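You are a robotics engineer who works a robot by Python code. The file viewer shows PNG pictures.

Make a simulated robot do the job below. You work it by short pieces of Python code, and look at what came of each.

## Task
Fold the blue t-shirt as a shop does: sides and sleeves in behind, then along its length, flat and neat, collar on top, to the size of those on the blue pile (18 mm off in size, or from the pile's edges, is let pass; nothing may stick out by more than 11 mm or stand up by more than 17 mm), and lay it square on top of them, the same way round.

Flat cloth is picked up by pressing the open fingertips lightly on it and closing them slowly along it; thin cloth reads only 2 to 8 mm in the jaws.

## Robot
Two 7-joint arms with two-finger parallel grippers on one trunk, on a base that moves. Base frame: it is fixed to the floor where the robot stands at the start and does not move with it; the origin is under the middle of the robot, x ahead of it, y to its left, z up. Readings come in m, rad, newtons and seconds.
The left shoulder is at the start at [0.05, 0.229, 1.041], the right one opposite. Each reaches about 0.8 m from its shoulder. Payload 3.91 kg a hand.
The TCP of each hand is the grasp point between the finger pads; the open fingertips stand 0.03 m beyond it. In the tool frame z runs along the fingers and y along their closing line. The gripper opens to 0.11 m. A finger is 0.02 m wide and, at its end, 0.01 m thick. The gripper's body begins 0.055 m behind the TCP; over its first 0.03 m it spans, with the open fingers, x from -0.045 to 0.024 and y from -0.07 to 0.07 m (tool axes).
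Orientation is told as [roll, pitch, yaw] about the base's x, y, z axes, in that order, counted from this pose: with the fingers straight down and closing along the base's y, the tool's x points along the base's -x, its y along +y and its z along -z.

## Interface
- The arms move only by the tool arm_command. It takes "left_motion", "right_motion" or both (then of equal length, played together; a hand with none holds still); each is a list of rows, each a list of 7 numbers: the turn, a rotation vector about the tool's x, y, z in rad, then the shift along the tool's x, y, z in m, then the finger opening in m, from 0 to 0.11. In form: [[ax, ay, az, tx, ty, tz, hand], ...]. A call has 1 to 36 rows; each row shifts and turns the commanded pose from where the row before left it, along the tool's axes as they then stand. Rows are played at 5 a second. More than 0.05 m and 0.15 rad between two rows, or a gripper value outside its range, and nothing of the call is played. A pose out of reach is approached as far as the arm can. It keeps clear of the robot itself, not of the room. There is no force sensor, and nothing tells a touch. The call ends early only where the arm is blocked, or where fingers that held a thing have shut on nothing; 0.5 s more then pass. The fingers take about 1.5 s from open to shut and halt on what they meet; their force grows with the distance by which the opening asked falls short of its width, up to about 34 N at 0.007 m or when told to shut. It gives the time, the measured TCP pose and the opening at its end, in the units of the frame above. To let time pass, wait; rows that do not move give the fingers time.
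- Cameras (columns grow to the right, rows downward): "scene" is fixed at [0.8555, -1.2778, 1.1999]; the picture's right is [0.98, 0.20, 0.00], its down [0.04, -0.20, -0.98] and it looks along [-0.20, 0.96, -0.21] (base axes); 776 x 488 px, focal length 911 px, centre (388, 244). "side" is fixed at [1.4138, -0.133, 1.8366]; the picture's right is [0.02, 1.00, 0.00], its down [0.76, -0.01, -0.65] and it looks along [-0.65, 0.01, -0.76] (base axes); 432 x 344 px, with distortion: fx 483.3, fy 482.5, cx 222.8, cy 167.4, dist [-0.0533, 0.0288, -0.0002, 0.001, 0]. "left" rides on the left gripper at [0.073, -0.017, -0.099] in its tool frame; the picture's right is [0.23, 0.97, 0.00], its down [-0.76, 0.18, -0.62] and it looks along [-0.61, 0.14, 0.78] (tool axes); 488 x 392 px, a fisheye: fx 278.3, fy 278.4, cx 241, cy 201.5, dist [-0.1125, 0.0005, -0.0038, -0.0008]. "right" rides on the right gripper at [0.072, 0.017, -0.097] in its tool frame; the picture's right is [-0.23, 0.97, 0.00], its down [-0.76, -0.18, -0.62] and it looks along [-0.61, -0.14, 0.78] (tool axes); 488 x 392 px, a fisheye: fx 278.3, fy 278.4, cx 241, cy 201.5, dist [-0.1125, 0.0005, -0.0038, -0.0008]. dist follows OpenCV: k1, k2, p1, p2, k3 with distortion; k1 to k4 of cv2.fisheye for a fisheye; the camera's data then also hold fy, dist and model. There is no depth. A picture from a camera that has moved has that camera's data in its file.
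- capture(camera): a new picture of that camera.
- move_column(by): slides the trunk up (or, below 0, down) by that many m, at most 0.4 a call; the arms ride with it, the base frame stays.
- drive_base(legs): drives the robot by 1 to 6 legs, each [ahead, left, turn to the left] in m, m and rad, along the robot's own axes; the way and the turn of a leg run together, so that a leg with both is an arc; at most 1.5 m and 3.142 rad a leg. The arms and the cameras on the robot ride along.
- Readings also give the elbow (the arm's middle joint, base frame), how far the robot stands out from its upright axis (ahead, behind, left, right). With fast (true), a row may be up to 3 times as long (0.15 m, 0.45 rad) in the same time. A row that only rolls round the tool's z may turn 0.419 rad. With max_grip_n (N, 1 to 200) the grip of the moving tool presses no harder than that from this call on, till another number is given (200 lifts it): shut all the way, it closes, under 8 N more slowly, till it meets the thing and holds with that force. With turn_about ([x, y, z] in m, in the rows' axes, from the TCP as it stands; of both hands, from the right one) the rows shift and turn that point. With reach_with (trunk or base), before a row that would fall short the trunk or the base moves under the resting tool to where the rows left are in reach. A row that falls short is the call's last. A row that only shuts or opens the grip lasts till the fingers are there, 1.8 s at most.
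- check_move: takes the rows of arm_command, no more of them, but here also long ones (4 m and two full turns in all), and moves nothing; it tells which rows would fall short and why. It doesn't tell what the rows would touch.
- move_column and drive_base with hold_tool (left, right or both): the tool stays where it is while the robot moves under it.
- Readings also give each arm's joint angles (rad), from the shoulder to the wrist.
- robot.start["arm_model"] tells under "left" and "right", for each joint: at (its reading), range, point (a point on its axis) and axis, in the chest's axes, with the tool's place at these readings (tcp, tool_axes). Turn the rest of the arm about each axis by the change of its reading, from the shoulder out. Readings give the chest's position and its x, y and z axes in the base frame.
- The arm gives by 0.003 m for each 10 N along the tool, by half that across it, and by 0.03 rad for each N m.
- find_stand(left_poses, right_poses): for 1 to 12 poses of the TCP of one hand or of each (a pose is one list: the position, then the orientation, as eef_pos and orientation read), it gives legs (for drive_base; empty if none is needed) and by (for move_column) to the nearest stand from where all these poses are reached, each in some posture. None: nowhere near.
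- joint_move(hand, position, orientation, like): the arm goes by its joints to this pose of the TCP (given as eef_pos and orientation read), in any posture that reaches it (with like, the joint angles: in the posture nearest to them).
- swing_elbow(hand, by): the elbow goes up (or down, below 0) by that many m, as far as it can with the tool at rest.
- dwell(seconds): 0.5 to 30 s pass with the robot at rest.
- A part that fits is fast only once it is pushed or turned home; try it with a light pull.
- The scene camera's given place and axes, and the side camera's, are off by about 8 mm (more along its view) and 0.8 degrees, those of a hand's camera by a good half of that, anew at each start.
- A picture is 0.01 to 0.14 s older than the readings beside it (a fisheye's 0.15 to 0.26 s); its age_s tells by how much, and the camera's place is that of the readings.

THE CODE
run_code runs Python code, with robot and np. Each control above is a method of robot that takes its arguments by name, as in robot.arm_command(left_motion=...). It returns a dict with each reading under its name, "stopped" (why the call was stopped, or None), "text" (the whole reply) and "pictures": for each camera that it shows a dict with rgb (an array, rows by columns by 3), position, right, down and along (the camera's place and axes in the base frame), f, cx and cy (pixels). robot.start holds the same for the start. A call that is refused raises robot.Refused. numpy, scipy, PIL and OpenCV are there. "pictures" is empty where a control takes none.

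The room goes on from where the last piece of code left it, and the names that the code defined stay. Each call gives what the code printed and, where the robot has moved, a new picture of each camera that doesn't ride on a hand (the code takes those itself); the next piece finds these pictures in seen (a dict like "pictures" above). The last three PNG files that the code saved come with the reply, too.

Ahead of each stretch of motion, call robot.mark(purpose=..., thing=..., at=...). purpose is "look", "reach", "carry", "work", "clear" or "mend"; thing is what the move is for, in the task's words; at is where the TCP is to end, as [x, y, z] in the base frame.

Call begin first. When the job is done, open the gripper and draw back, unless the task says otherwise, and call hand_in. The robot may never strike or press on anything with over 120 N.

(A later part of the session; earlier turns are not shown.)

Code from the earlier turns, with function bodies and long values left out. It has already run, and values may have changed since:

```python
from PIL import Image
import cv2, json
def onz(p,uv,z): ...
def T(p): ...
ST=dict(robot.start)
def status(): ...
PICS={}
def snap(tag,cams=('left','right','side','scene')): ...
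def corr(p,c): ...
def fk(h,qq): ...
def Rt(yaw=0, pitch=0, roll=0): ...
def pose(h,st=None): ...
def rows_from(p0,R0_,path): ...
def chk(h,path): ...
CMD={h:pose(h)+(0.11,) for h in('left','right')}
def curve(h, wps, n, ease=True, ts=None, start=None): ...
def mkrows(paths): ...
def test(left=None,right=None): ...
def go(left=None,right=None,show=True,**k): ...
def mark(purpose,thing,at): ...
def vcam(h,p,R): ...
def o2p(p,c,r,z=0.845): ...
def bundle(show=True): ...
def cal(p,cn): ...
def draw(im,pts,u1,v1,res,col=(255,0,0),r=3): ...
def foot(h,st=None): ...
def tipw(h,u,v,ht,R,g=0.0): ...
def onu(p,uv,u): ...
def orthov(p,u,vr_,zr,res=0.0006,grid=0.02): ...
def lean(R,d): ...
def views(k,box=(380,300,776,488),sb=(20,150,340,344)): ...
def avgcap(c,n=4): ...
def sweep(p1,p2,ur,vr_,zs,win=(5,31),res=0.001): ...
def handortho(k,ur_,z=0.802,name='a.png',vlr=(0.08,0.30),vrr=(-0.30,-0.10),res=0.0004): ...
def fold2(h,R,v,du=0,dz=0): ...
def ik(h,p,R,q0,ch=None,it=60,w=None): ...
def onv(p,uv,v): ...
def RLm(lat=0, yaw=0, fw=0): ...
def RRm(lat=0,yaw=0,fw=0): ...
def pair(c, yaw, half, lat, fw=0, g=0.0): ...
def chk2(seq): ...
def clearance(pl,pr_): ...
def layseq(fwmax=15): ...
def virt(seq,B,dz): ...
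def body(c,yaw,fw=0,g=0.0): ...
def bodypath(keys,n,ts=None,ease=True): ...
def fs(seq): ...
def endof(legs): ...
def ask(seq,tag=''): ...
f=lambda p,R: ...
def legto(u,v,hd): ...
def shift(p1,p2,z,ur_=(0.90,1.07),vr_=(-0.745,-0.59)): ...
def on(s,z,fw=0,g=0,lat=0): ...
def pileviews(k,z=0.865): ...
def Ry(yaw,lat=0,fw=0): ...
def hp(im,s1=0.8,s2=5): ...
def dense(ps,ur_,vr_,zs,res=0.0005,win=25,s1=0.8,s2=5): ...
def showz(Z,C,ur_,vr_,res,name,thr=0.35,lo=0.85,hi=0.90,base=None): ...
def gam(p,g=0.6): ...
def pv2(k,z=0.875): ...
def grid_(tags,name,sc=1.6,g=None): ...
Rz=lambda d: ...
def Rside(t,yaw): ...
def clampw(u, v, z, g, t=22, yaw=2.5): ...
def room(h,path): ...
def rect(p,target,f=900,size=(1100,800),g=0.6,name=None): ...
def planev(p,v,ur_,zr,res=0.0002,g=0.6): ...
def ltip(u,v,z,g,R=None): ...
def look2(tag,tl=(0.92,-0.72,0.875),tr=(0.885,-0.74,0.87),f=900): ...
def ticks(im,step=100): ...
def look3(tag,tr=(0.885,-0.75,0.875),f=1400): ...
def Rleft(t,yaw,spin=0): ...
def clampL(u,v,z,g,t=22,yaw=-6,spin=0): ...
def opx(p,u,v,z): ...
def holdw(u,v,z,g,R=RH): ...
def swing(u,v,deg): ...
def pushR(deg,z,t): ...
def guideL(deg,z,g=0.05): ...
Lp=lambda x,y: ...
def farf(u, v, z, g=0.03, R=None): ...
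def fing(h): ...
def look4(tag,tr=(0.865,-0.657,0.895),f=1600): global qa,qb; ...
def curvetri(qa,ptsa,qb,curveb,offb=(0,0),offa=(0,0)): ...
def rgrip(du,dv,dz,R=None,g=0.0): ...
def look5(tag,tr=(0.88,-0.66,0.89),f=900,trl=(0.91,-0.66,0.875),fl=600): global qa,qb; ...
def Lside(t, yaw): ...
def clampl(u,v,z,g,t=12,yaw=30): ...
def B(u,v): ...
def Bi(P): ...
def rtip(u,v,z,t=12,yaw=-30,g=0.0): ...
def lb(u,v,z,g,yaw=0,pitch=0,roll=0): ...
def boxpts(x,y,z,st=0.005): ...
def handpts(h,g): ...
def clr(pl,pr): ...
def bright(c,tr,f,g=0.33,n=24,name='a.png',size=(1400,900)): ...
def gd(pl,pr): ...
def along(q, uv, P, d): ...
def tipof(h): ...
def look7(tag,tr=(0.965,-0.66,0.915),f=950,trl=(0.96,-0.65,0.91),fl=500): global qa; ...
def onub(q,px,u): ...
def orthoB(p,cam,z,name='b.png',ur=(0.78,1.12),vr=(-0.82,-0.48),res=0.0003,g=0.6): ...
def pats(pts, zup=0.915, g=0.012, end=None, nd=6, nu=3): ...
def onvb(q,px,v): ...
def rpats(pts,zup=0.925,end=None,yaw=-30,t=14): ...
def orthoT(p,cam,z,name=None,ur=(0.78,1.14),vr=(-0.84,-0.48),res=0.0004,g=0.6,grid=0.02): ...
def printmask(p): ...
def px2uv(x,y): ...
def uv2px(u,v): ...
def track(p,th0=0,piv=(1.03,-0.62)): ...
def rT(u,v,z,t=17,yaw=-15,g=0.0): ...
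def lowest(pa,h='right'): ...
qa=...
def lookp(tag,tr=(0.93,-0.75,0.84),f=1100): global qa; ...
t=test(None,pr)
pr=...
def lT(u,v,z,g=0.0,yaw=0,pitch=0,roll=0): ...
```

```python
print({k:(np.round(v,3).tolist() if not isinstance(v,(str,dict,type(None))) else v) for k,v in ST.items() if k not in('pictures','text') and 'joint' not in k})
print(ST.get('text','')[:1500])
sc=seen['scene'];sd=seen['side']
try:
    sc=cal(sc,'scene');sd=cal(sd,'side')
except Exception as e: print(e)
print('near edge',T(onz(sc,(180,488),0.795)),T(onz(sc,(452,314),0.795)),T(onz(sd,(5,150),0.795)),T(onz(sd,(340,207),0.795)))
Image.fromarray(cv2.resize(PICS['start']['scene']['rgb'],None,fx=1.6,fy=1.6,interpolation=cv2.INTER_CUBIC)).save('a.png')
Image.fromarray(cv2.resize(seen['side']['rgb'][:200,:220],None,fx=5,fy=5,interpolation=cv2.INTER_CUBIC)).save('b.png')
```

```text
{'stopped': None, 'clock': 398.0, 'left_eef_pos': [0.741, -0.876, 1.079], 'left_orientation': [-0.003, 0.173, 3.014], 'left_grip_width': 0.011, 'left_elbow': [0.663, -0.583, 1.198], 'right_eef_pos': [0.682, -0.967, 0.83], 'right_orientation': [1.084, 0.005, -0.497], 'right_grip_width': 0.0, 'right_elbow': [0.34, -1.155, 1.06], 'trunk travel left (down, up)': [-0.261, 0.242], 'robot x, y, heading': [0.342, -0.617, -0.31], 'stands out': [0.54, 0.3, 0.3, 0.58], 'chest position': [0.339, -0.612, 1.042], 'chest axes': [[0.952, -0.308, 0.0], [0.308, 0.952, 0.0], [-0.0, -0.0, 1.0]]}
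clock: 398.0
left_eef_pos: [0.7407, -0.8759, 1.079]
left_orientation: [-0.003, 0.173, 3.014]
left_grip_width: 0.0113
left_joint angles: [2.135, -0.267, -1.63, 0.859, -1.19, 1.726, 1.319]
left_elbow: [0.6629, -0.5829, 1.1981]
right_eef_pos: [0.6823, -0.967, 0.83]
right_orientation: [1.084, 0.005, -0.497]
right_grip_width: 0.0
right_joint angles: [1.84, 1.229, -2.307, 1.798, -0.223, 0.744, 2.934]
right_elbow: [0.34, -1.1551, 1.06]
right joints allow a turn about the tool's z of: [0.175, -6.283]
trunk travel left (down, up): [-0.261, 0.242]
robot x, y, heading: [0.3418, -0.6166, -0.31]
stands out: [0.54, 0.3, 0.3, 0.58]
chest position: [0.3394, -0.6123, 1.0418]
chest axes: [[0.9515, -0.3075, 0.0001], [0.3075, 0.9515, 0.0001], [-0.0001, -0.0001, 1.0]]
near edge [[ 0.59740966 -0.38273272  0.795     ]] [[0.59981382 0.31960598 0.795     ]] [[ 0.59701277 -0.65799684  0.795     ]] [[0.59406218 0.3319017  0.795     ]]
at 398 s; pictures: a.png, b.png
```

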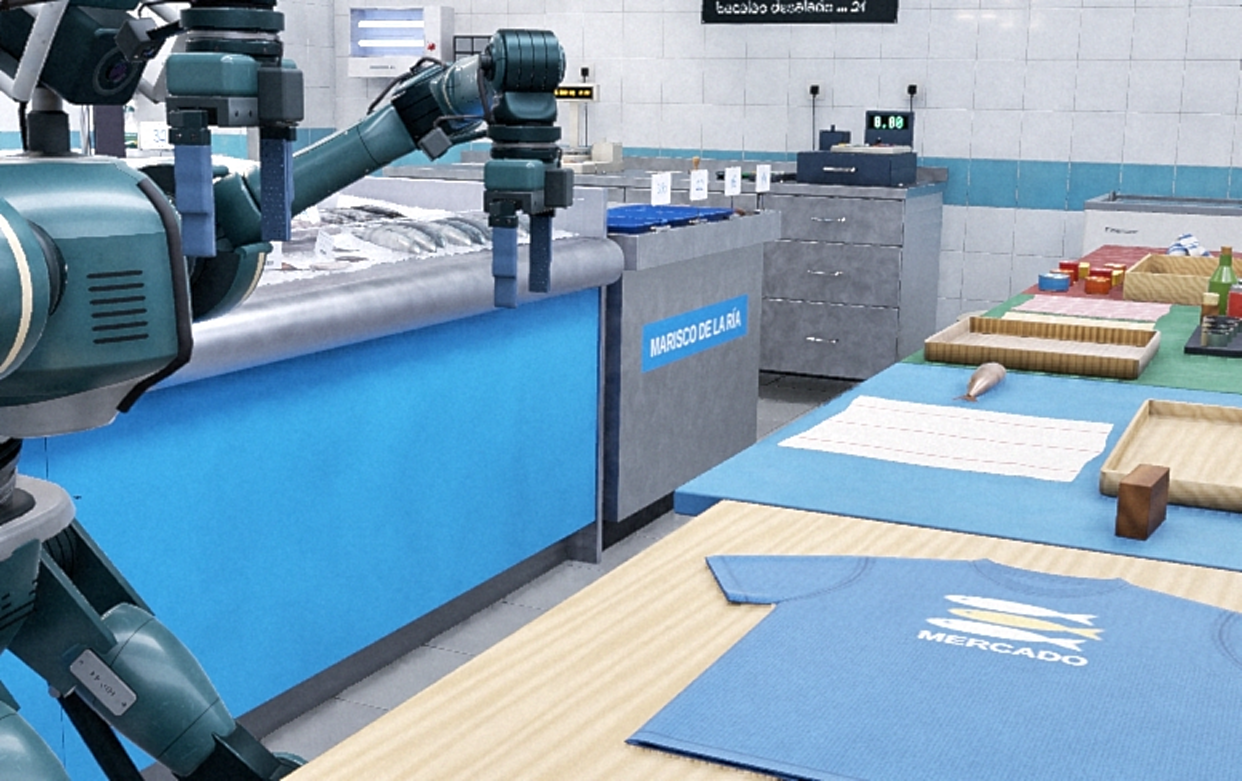

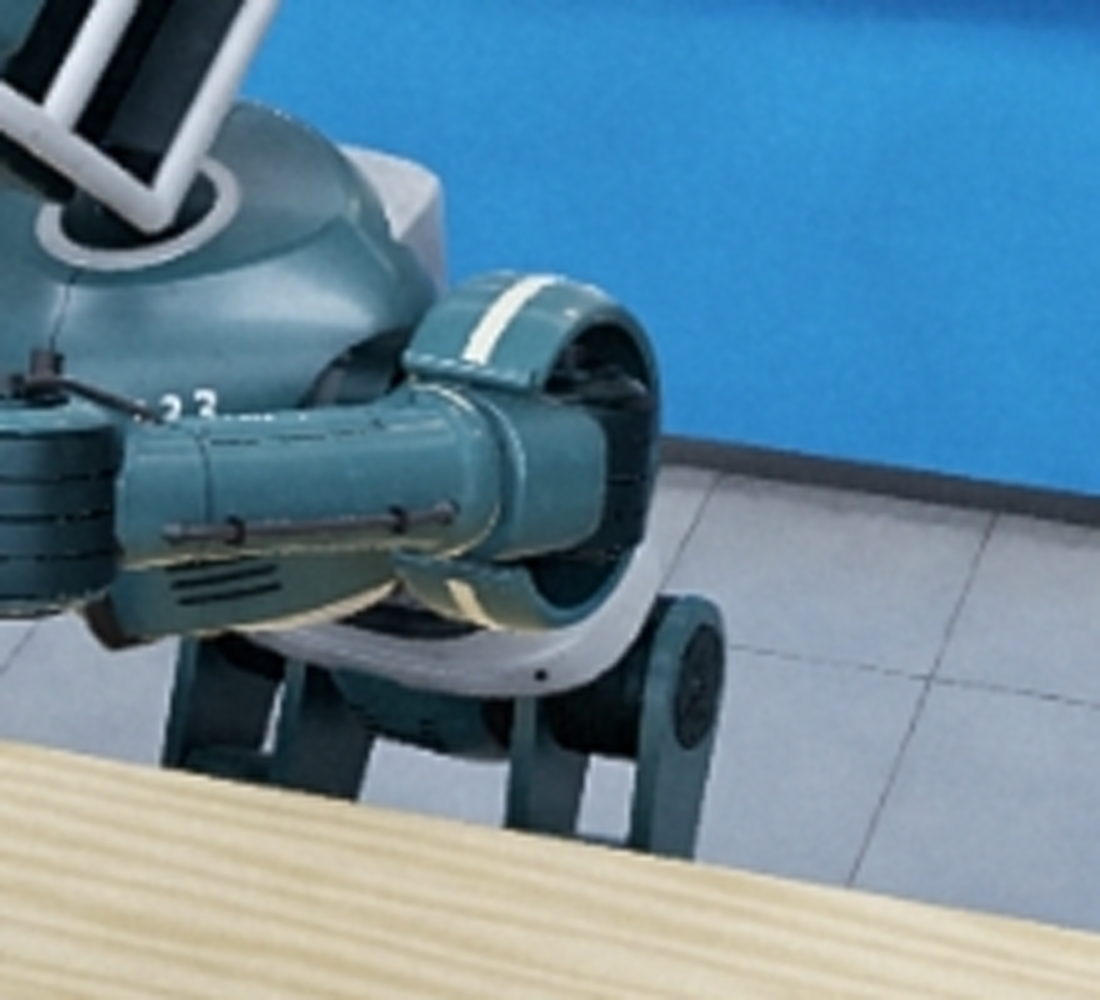

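```python
for nm,px,z in (('bot R',(225,708),0.8058),('bot L',(55,511),0.8058),('mid R',(245,566),0.8255),('mid L',(53,414),0.8255),('top R',(305,423),0.8465),('top L',(100,318),0.8465),('bot corner',(465,783),0.7996),('mid corner',(492,628),0.8214),('top corner',(552,474),0.842),('my neck R',(205,343),0.8596),('my hem',(680,399),0.853)):
    print(nm,T(onz(qa,px,z)).round(4))
print('left hand body',handpts('left',0.012).min(0),handpts('left',0.012).max(0))
```

```text
bot R [[ 0.833  -0.7003  0.8058]]
bot L [[ 0.8364 -0.5982  0.8058]]
mid R [[ 0.8417 -0.6951  0.8255]]
mid L [[ 0.8426 -0.5895  0.8255]]
top R [[ 0.8544 -0.6961  0.8465]]
top L [[ 0.8553 -0.5942  0.8465]]
bot corner [[ 0.8526 -0.7356  0.7996]]
mid corner [[ 0.8613 -0.7331  0.8214]]
top corner [[ 0.8746 -0.7326  0.842 ]]
my neck R [[ 0.8452 -0.6864  0.8596]]
my hem [[ 0.8897 -0.7449  0.853 ]]
left hand body [-0.045 -0.07  -0.23 ] [0.102 0.07  0.03 ]
at 398 s; pictures: none, as the robot has not moved
```

```python
mark('mend','blue pile',(0.97,-0.535,0.841))
pl=curve('left',[lT(0.955,-0.56,0.97,0.006,-2,4,-18),lT(0.97,-0.522,0.885,0.0,-2,0,-33),lT(0.97,-0.535,0.841,0.0,-2,0,-35)],15)
pr=curve('right',[rT(0.90,-0.778,0.818,28,-15),rT(0.945,-0.785,0.835,26,-12),rT(0.97,-0.766,0.838,26,-10)],15)
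print(lowest(pr),min(clr(pl,pr)));t=test(pl,pr);print(t)
if t.startswith('every') and min(lowest(pr))>0.801:
    go(pl,pr);p3=look5('p3',tr=(0.96,-0.72,0.85),f=900,trl=(0.97,-0.59,0.86),fl=600)
    qa=bright('right',(0.96,-0.73,0.85),900,g=0.42,n=12,name='a.png',size=(1400,900))
```

```text
[0.806, 0.807, 0.808, 0.809, 0.811, 0.814, 0.818, 0.821, 0.824, 0.826, 0.827, 0.828, 0.829, 0.829, 0.829] 0.175
every row is in reach
t 401.5 stopped None base [ 0.4772 -0.5189] -0.0726 chest [ 0.474  -0.5158  1.0411]
  left [ 0.9721 -0.5166  0.8651] [3.490e+01 1.000e-01 1.781e+02] grip 0.0 q [1.538, 0.604, -1.588, 1.616, -1.264, 1.018, 0.951] elb [ 0.819 -0.152  1.032]
  right [ 0.9653 -0.7928  0.8517] [64.1  0.2 -9.7] grip 0.0 q [1.784, 0.979, -2.258, 1.403, -0.038, 1.016, 2.843] elb [ 0.671 -1.01   1.068]
  err left [ 1.5  1.2 -0.5] mm [ 0.1  -0.12  0.1 ]
  err right [-0.  -0.3  0.5] mm [0.14 0.15 0.28]
["left joints allow a turn about the tool's z of: [4.014, -2.793]", "right joints allow a turn about the tool's z of: [0.349, -6.283]"]
at 401 s; pictures: scene, side, b.png, a.png
```

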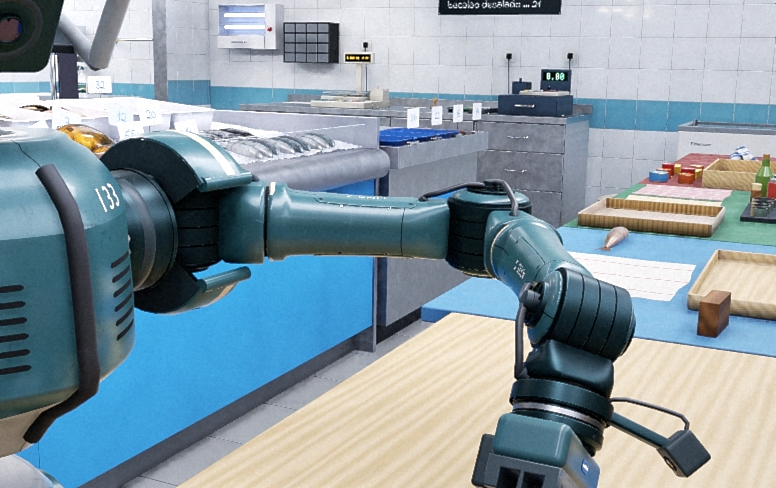

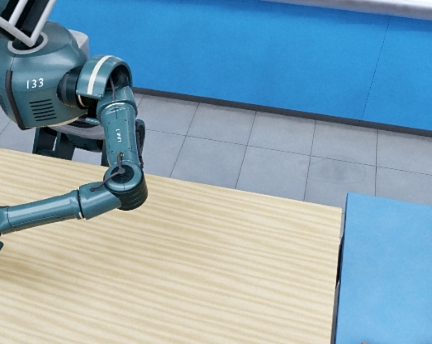

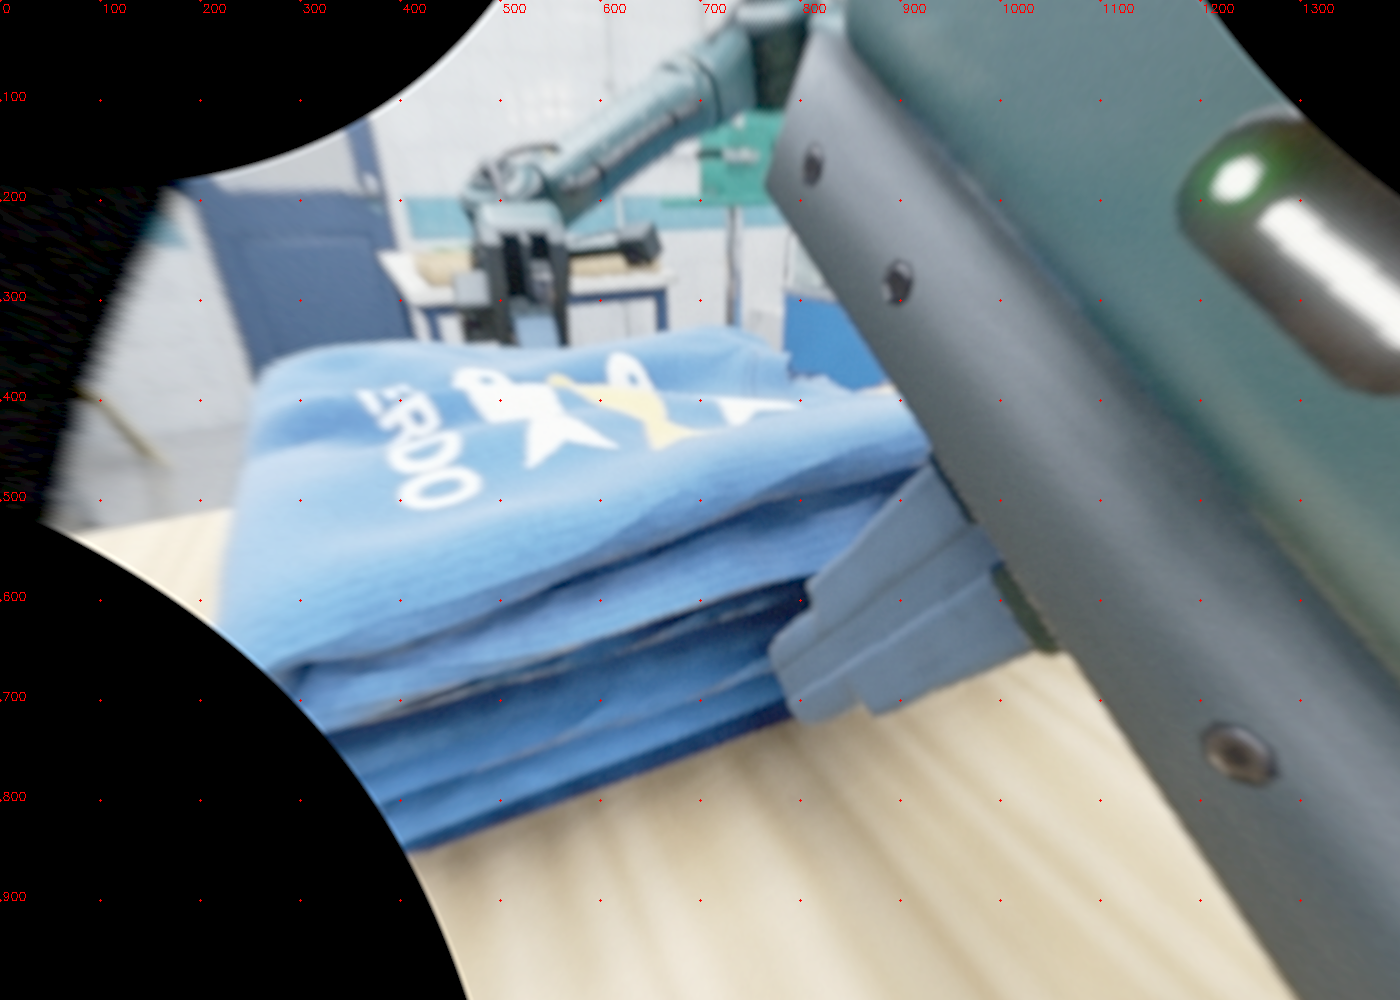

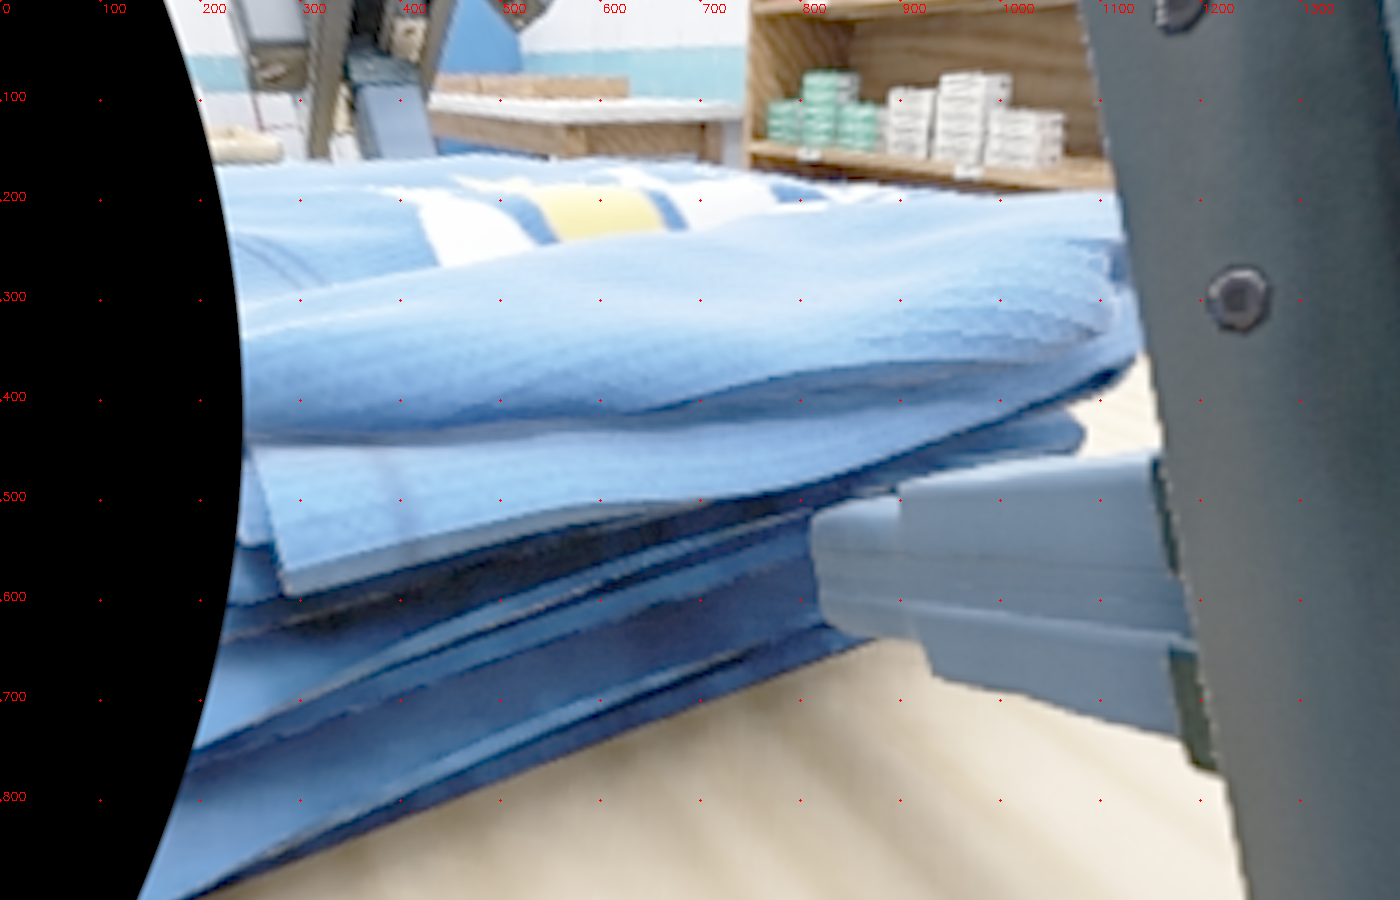

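```python
mark('mend','blue pile',(0.954,-0.551,0.841))
pl=curve('left',[lT(0.969,-0.551,0.841,0.0,-2,0,-35)],5)
pr=curve('right',[rT(0.97,-0.7555,0.838,26,-10)],5)
t=test(pl,pr);print(t)
if t.startswith('every'):
    go(pl,pr);p4=look5('p4',tr=(0.96,-0.72,0.85),f=900,trl=(0.97,-0.59,0.86),fl=600)
    qa=bright('right',(0.96,-0.73,0.85),900,g=0.42,n=12,name='a.png',size=(1400,900))
```

```text
every row is in reach
t 403.0 stopped None base [ 0.4772 -0.5189] -0.0726 chest [ 0.474  -0.5156  1.0411]
  left [ 0.9719 -0.531   0.8653] [3.460e+01 1.000e-01 1.781e+02] grip 0.0 q [1.543, 0.562, -1.592, 1.599, -1.278, 1.012, 0.981] elb [ 0.825 -0.164  1.033]
  right [ 0.9658 -0.7836  0.8517] [64.   0.1 -9.8] grip 0.0 q [1.784, 0.972, -2.255, 1.424, -0.038, 0.988, 2.85] elb [ 0.674 -1.008  1.069]
  err left [ 2.3  2.9 -0.3] mm [ 0.39 -0.13  0.1 ]
  err right [ 0.5 -1.5  0.5] mm [0.01 0.06 0.22]
["left joints allow a turn about the tool's z of: [4.014, -2.793]", "right joints allow a turn about the tool's z of: [0.349, -6.283]"]
at 403 s; pictures: scene, side, b.png, a.png
```

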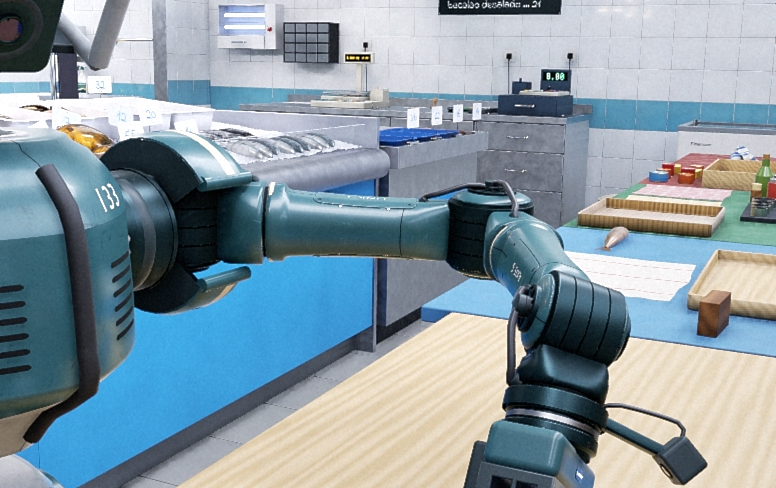

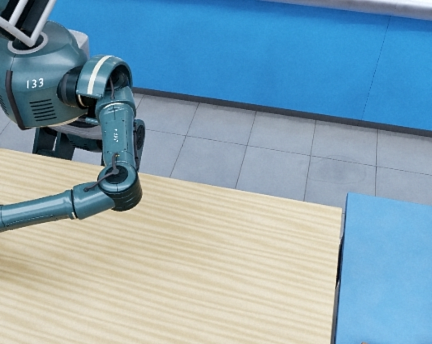

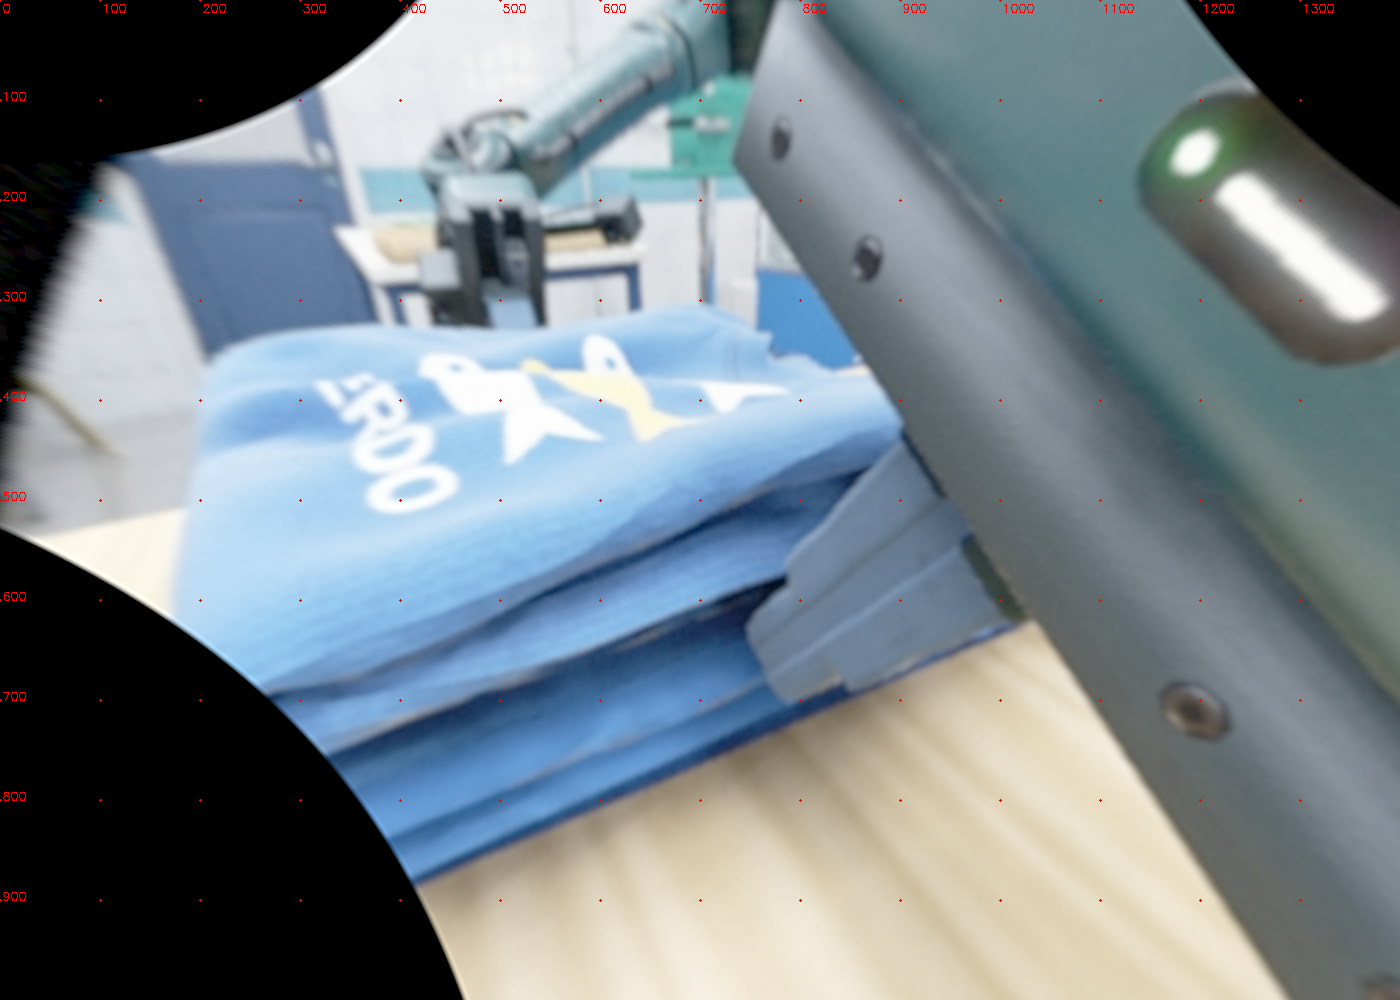

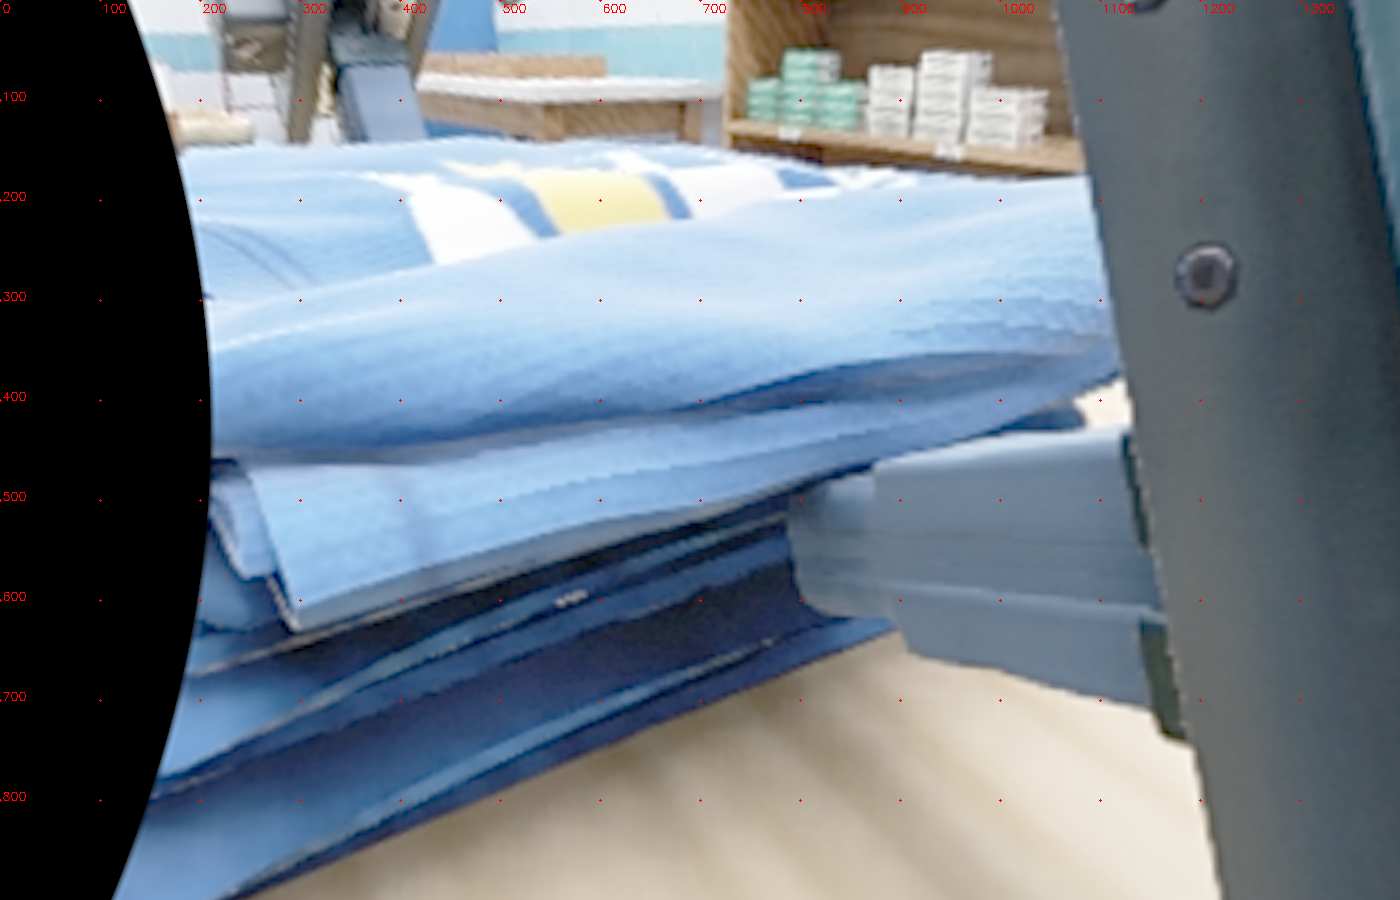

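```python
pl=curve('left',[lT(0.953,-0.551,0.841,0.0,-2,0,-35)],7)
pr=curve('right',[rT(0.9505,-0.7555,0.838,26,-10)],7)
t=test(pl,pr);print(t)
if t.startswith('every'):
    go(pl,pr)
    mark('clear','blue pile',(0.90,-0.785,0.868))
    pl=curve('left',[lT(0.953,-0.535,0.845,0.0,-2,0,-34),lT(0.95,-0.53,0.91,0.0,-2,2,-24),lT(0.935,-0.60,1.0,0.0,0,8,-8),lT(0.93,-0.65,1.05,0.0,0,13,0)],16)
    pr=curve('right',[rT(0.949,-0.775,0.838,26,-10),rT(0.92,-0.79,0.845,22,-15),rT(0.875,-0.785,0.855,17,-22)],16,ts=[0,0.25,0.6,1])
    print(lowest(pr),min(clr(pl,pr)));t=test(pl,pr);print(t)
    if t.startswith('every'):
        go(pl,pr);p5=lookp('p5',tr=(0.88,-0.70,0.84),f=950)
```

```text
every row is in reach
t 404.8 stopped None base [ 0.4772 -0.5189] -0.0726 chest [ 0.4741 -0.5158  1.041 ]
  left [ 0.9548 -0.533   0.8653] [3.490e+01 1.000e-01 1.781e+02] grip 0.0 q [1.546, 0.586, -1.6, 1.674, -1.302, 0.988, 1.037] elb [ 0.821 -0.157  1.034]
  right [ 0.9463 -0.7824  0.8517] [64.   0.1 -9.9] grip 0.0 q [1.815, 1.031, -2.272, 1.518, -0.07, 0.949, 2.859] elb [ 0.658 -1.018  1.07 ]
  err left [ 1.2  0.8 -0.3] mm [ 0.1  -0.12  0.1 ]
  err right [ 0.5 -0.4  0.5] mm [0.02 0.11 0.11]
["left joints allow a turn about the tool's z of: [4.014, -2.793]", "right joints allow a turn about the tool's z of: [0.175, -6.283]"]
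[0.829, 0.829, 0.829, 0.829, 0.829, 0.83, 0.831, 0.833, 0.834, 0.835, 0.837, 0.838, 0.84, 0.841, 0.842, 0.842] 0.201
every row is in reach
t 408.4 stopped None base [ 0.4772 -0.5189] -0.0726 chest [ 0.4741 -0.5159  1.041 ]
  left [ 0.9236 -0.6499  1.0789] [ -0.3  13.1 179.9] grip 0.0 q [2.145, -0.127, -1.613, 1.087, -1.232, 1.674, 1.293] elb [ 0.792 -0.369  1.206]
  right [ 0.8645 -0.812   0.8648] [ 73.1   0.  -22. ] grip 0.0 q [1.866, 1.466, -2.288, 1.885, -0.119, 0.785, 2.848] elb [ 0.533 -1.058  1.042]
  err left [ 0.4  0.1 -0.3] mm [ 0.33 -0.12  0.01]
  err right [ 0.2 -0.4  1. ] mm [ 0.05 -0.02  0.02]
["left joints allow a turn about the tool's z of: [4.189, -1.745]", "right joints allow a turn about the tool's z of: [0.175, -5.934]"]
corr 1.0 turn -8.44 -> remaining 1.06
   near-left off original [ 6.8 -5.2]
   near-right off original [10.5 -5.2]
   far-right off original [10.7 -0.9]
   far-left off original [ 7.  -0.8]
   centre off original [ 8.7 -3. ]
at 408 s; pictures: scene, side, a.png, c.png
```

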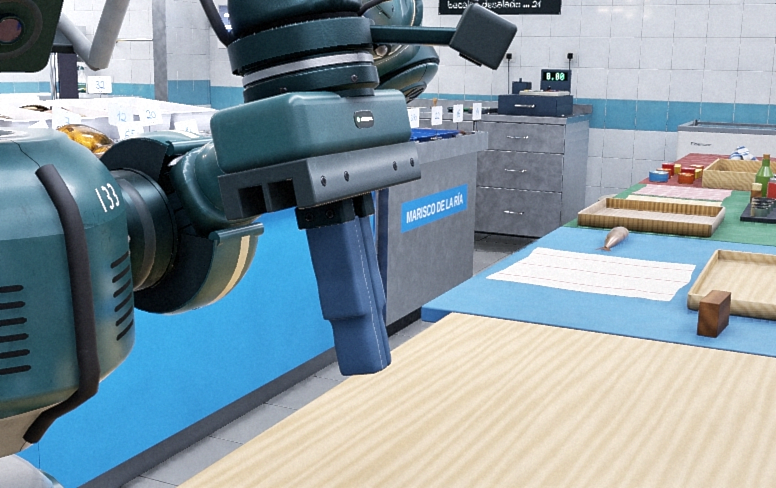

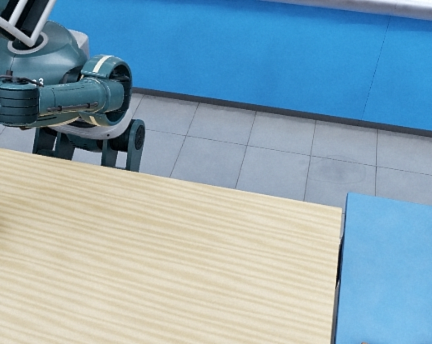

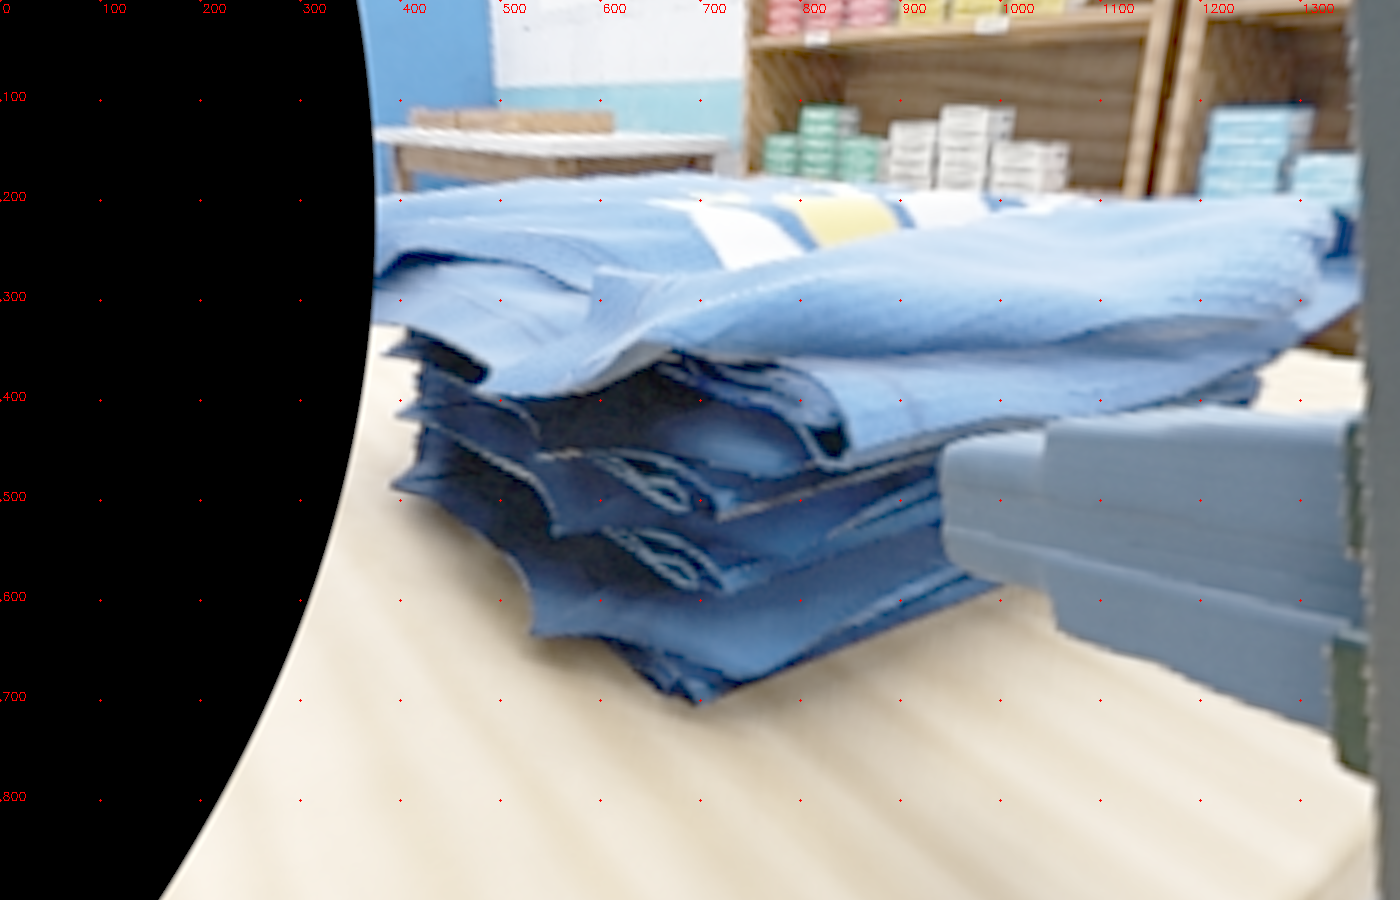

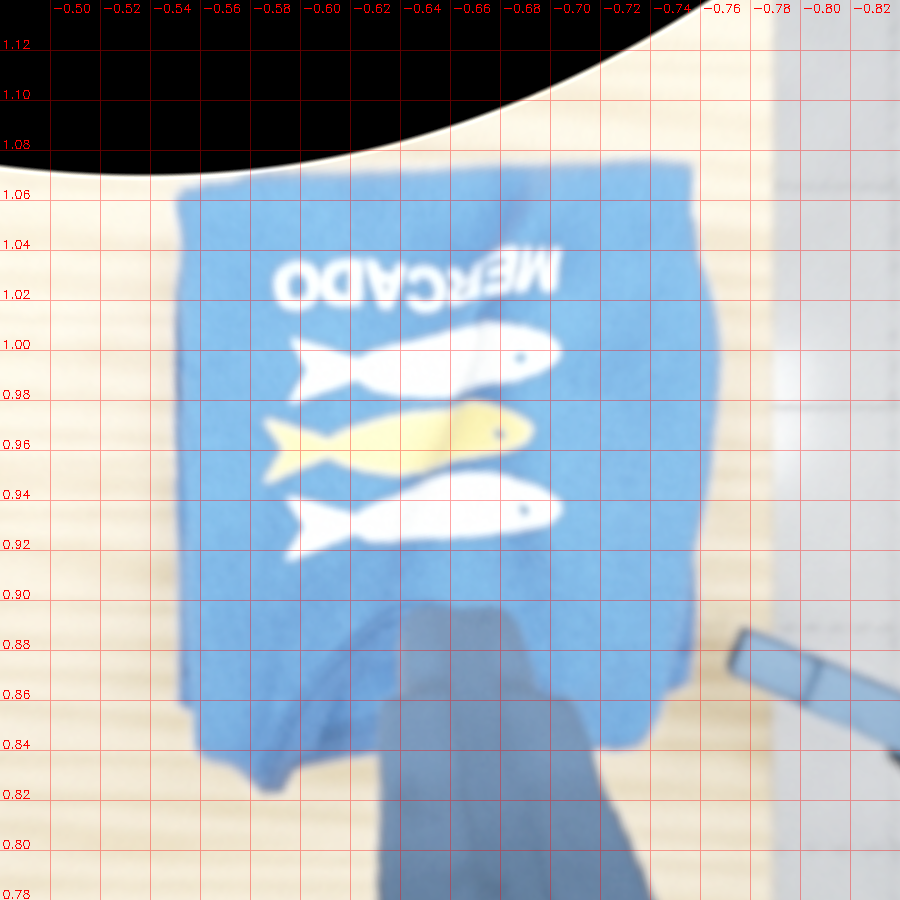

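```python
for nm,px,z in (('bot R',(532,634),0.8058),('bot L',(390,487),0.8058),('mid R',(555,534),0.8255),('mid L',(398,416),0.8255),('top R',(537,458),0.8465),('top L',(385,354),0.8465)):
    print(nm,T(onz(qa,px,z)).round(4))
def edges(p,z=0.872,us=np.arange(0.87,1.065,0.02)):
    im=orthoT(p,'left',z,grid=0,g=1.0).astype(np.float32);b=cv2.GaussianBlur((im[...,2]-im[...,0])/(im.sum(-1)+1),(0,0),2)
    out=[]
    for u in us:
        r=b[int(round((1.14-u)/0.0004))];vs=-0.48-np.arange(len(r))*0.0004;o=[]
        for v0,sg in((-0.575,-1),(-0.735,1)):
            i=int(round((-0.48-v0)/0.0004));inn=r[i];j=i
            while 0<j<len(r)-1 and r[j]>0.06: j+=sg
            o.append(vs[j])
        out.append((u,o[0],o[1]))
    return np.array(out)
def pedges(p,z=0.872):
    E=edges(p,z);print('u    ',E[:,0].round(2));print('left ',(E[:,1]*1000).round(0));print('right',(E[:,2]*1000).round(0));print('width',((E[:,1]-E[:,2])*1000).round(0));return E
E5=pedges(p5['left'])
mark('work','blue t-shirt',(0.997,-0.752,0.874))
pr=curve('right',[rT(0.94,-0.795,0.868,12,-14),rT(0.997,-0.783,0.874,8,-6)],8)
pr+=curve('right',[rT(0.997,-0.752,0.874,8,-6)],6,start=pr[-1]);pr+=[pr[-1]]
pr+=curve('right',[rT(0.99,-0.785,0.874,8,-6)],4,start=pr[-1])
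print(min(x for x in lowest(pr) if x));t=test(None,pr);print(t)
if t.startswith('every'):
    go(None,pr);p6=lookp('p6',tr=(0.97,-0.72,0.865),f=900);E6=pedges(p6['left'])
```

```text
bot R [[ 0.835  -0.6986  0.8058]]
bot L [[ 0.839  -0.5944  0.8058]]
mid R [[ 0.8447 -0.6933  0.8255]]
mid L [[ 0.8462 -0.5873  0.8255]]
top R [[ 0.8389 -0.6985  0.8465]]
top L [[ 0.8431 -0.5914  0.8465]]
u     [0.87 0.89 0.91 0.93 0.95 0.97 0.99 1.01 1.03 1.05]
left  [-552. -552. -552. -551. -550. -550. -550. -550. -551. -551.]
right [-755. -758. -758. -760. -764. -766. -767. -766. -762. -758.]
width [204. 206. 206. 209. 213. 216. 217. 216. 210. 206.]
0.844
every row is in reach
t 412.6 stopped None base [ 0.4772 -0.5189] -0.0726 chest [ 0.4741 -0.5158  1.041 ]
  left [ 0.9236 -0.6497  1.0788] [ -0.2  13.1 179.9] grip 0.0 q [2.145, -0.126, -1.613, 1.091, -1.232, 1.672, 1.295] elb [ 0.793 -0.369  1.206]
  right [ 0.9876 -0.8151  0.8793] [82.1  0.2 -6. ] grip 0.0 q [1.576, 0.899, -2.096, 1.079, 0.208, 1.381, 2.707] elb [ 0.695 -0.994  1.032]
  err right [ 0.7 -0.6  1.1] mm [0.12 0.16 0.  ]
["right joints allow a turn about the tool's z of: [0.349, -6.109]"]
corr 0.998 turn -8.33 -> remaining 1.17
   near-left off original [ 7.  -4.5]
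   near-right off original [11.1 -4.5]
   far-right off original [11.3  0.2]
   far-left off original [7.2 0.4]
   centre off original [ 9.1 -2.1]
u     [0.87 0.89 0.91 0.93 0.95 0.97 0.99 1.01 1.03 1.05]
left  [-551. -551. -551. -550. -550. -550. -550. -550. -551. -551.]
right [-754. -757. -757. -758. -761. -762. -761. -761. -761. -756.]
width [203. 206. 206. 208. 212. 212. 211. 211. 210. 206.]
at 413 s; pictures: scene, side, a.png, c.png
```

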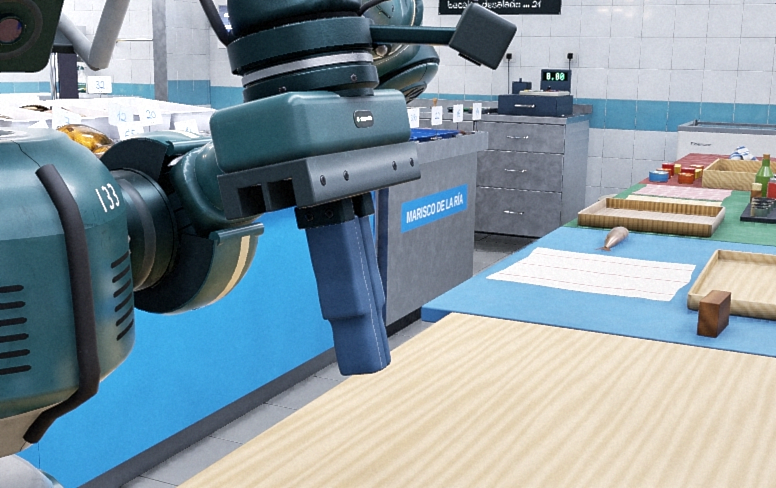

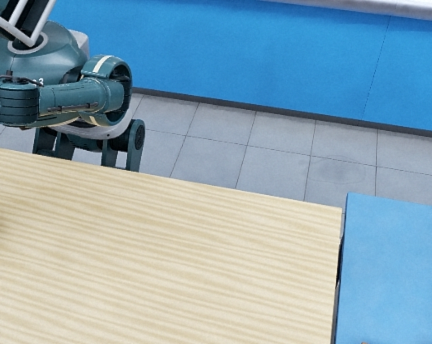

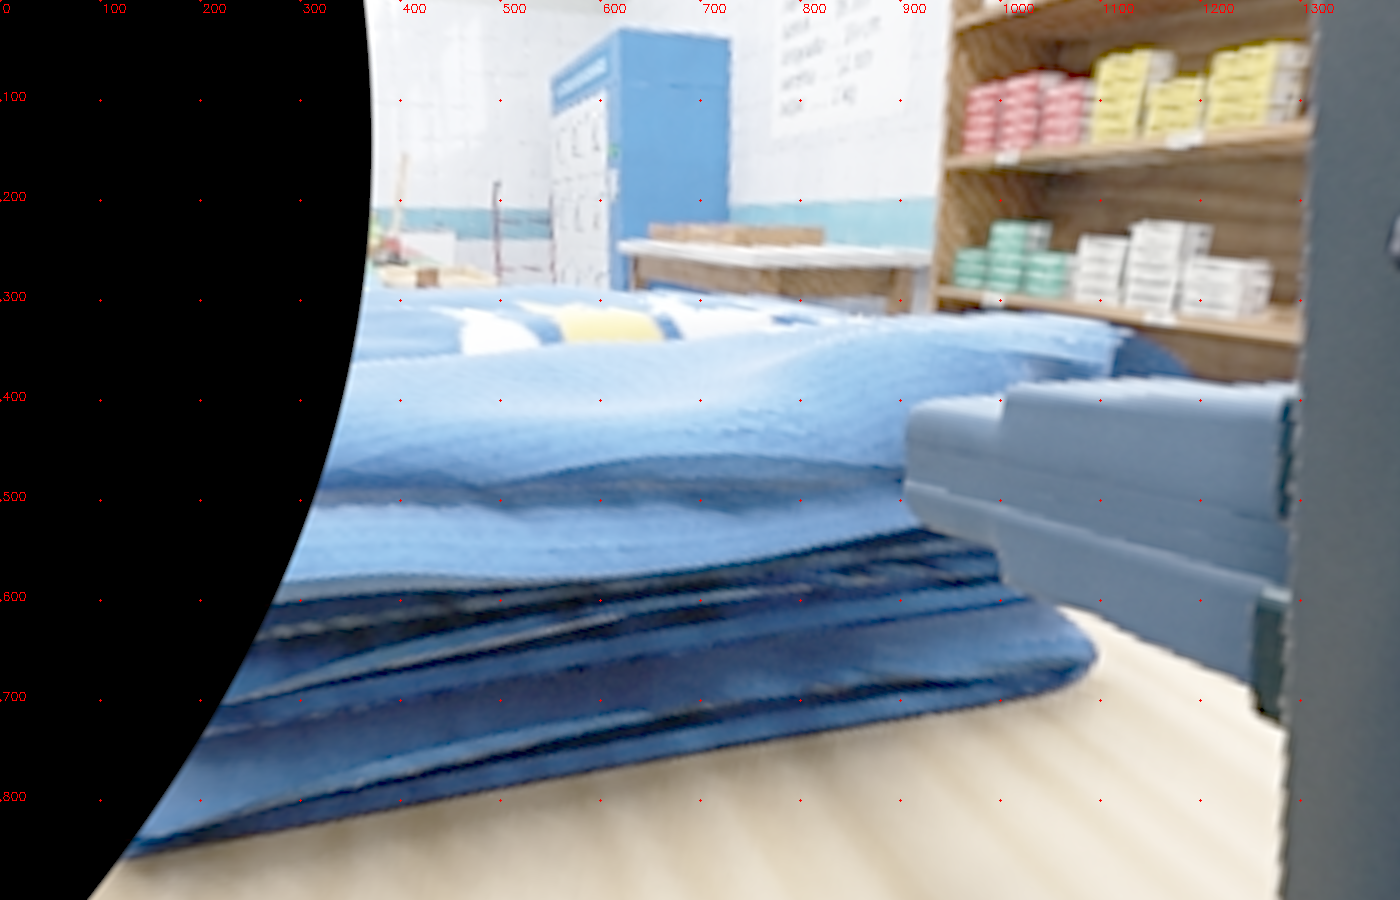

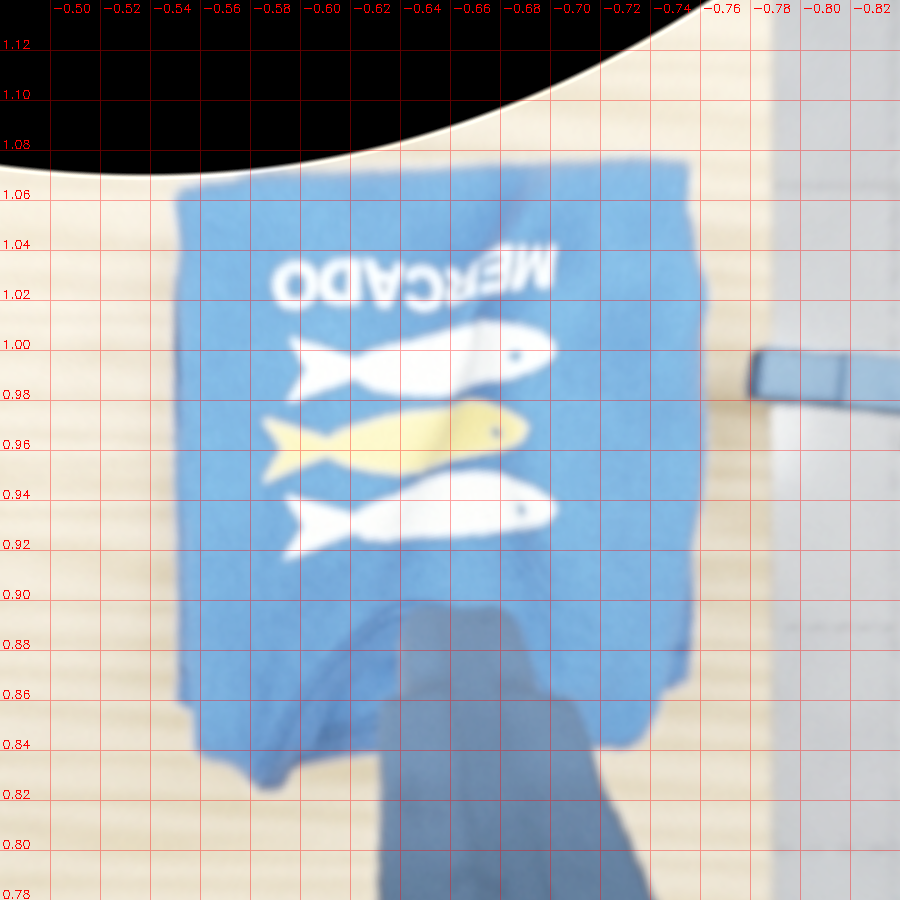

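```python
for yaw,u,v,z,pit,rol in ((-55,0.93,-0.70,1.03,8,0),(-55,0.92,-0.70,1.02,6,0),(-48,0.92,-0.705,1.02,6,0),(-65,0.93,-0.69,1.03,10,0)):
    e=lT(u,v,z,0.0,yaw,pit,rol);pl=curve('left',[e],9)
    cam=e[0]+e[1]@np.array([0.073,-0.017,-0.099])
    print(yaw,cam.round(3),min(clr(pl,[CMD['right']]*9)),test(pl,None)[:120])
```

```text
-55 [ 0.975 -0.735  1.168] 0.164 every row is in reach
-55 [ 0.968 -0.739  1.156] 0.161 every row is in reach
-48 [ 0.972 -0.738  1.156] 0.156 every row is in reach
-65 [ 0.966 -0.728  1.17 ] 0.174 every row is in reach
at 413 s; pictures: scene, side
```

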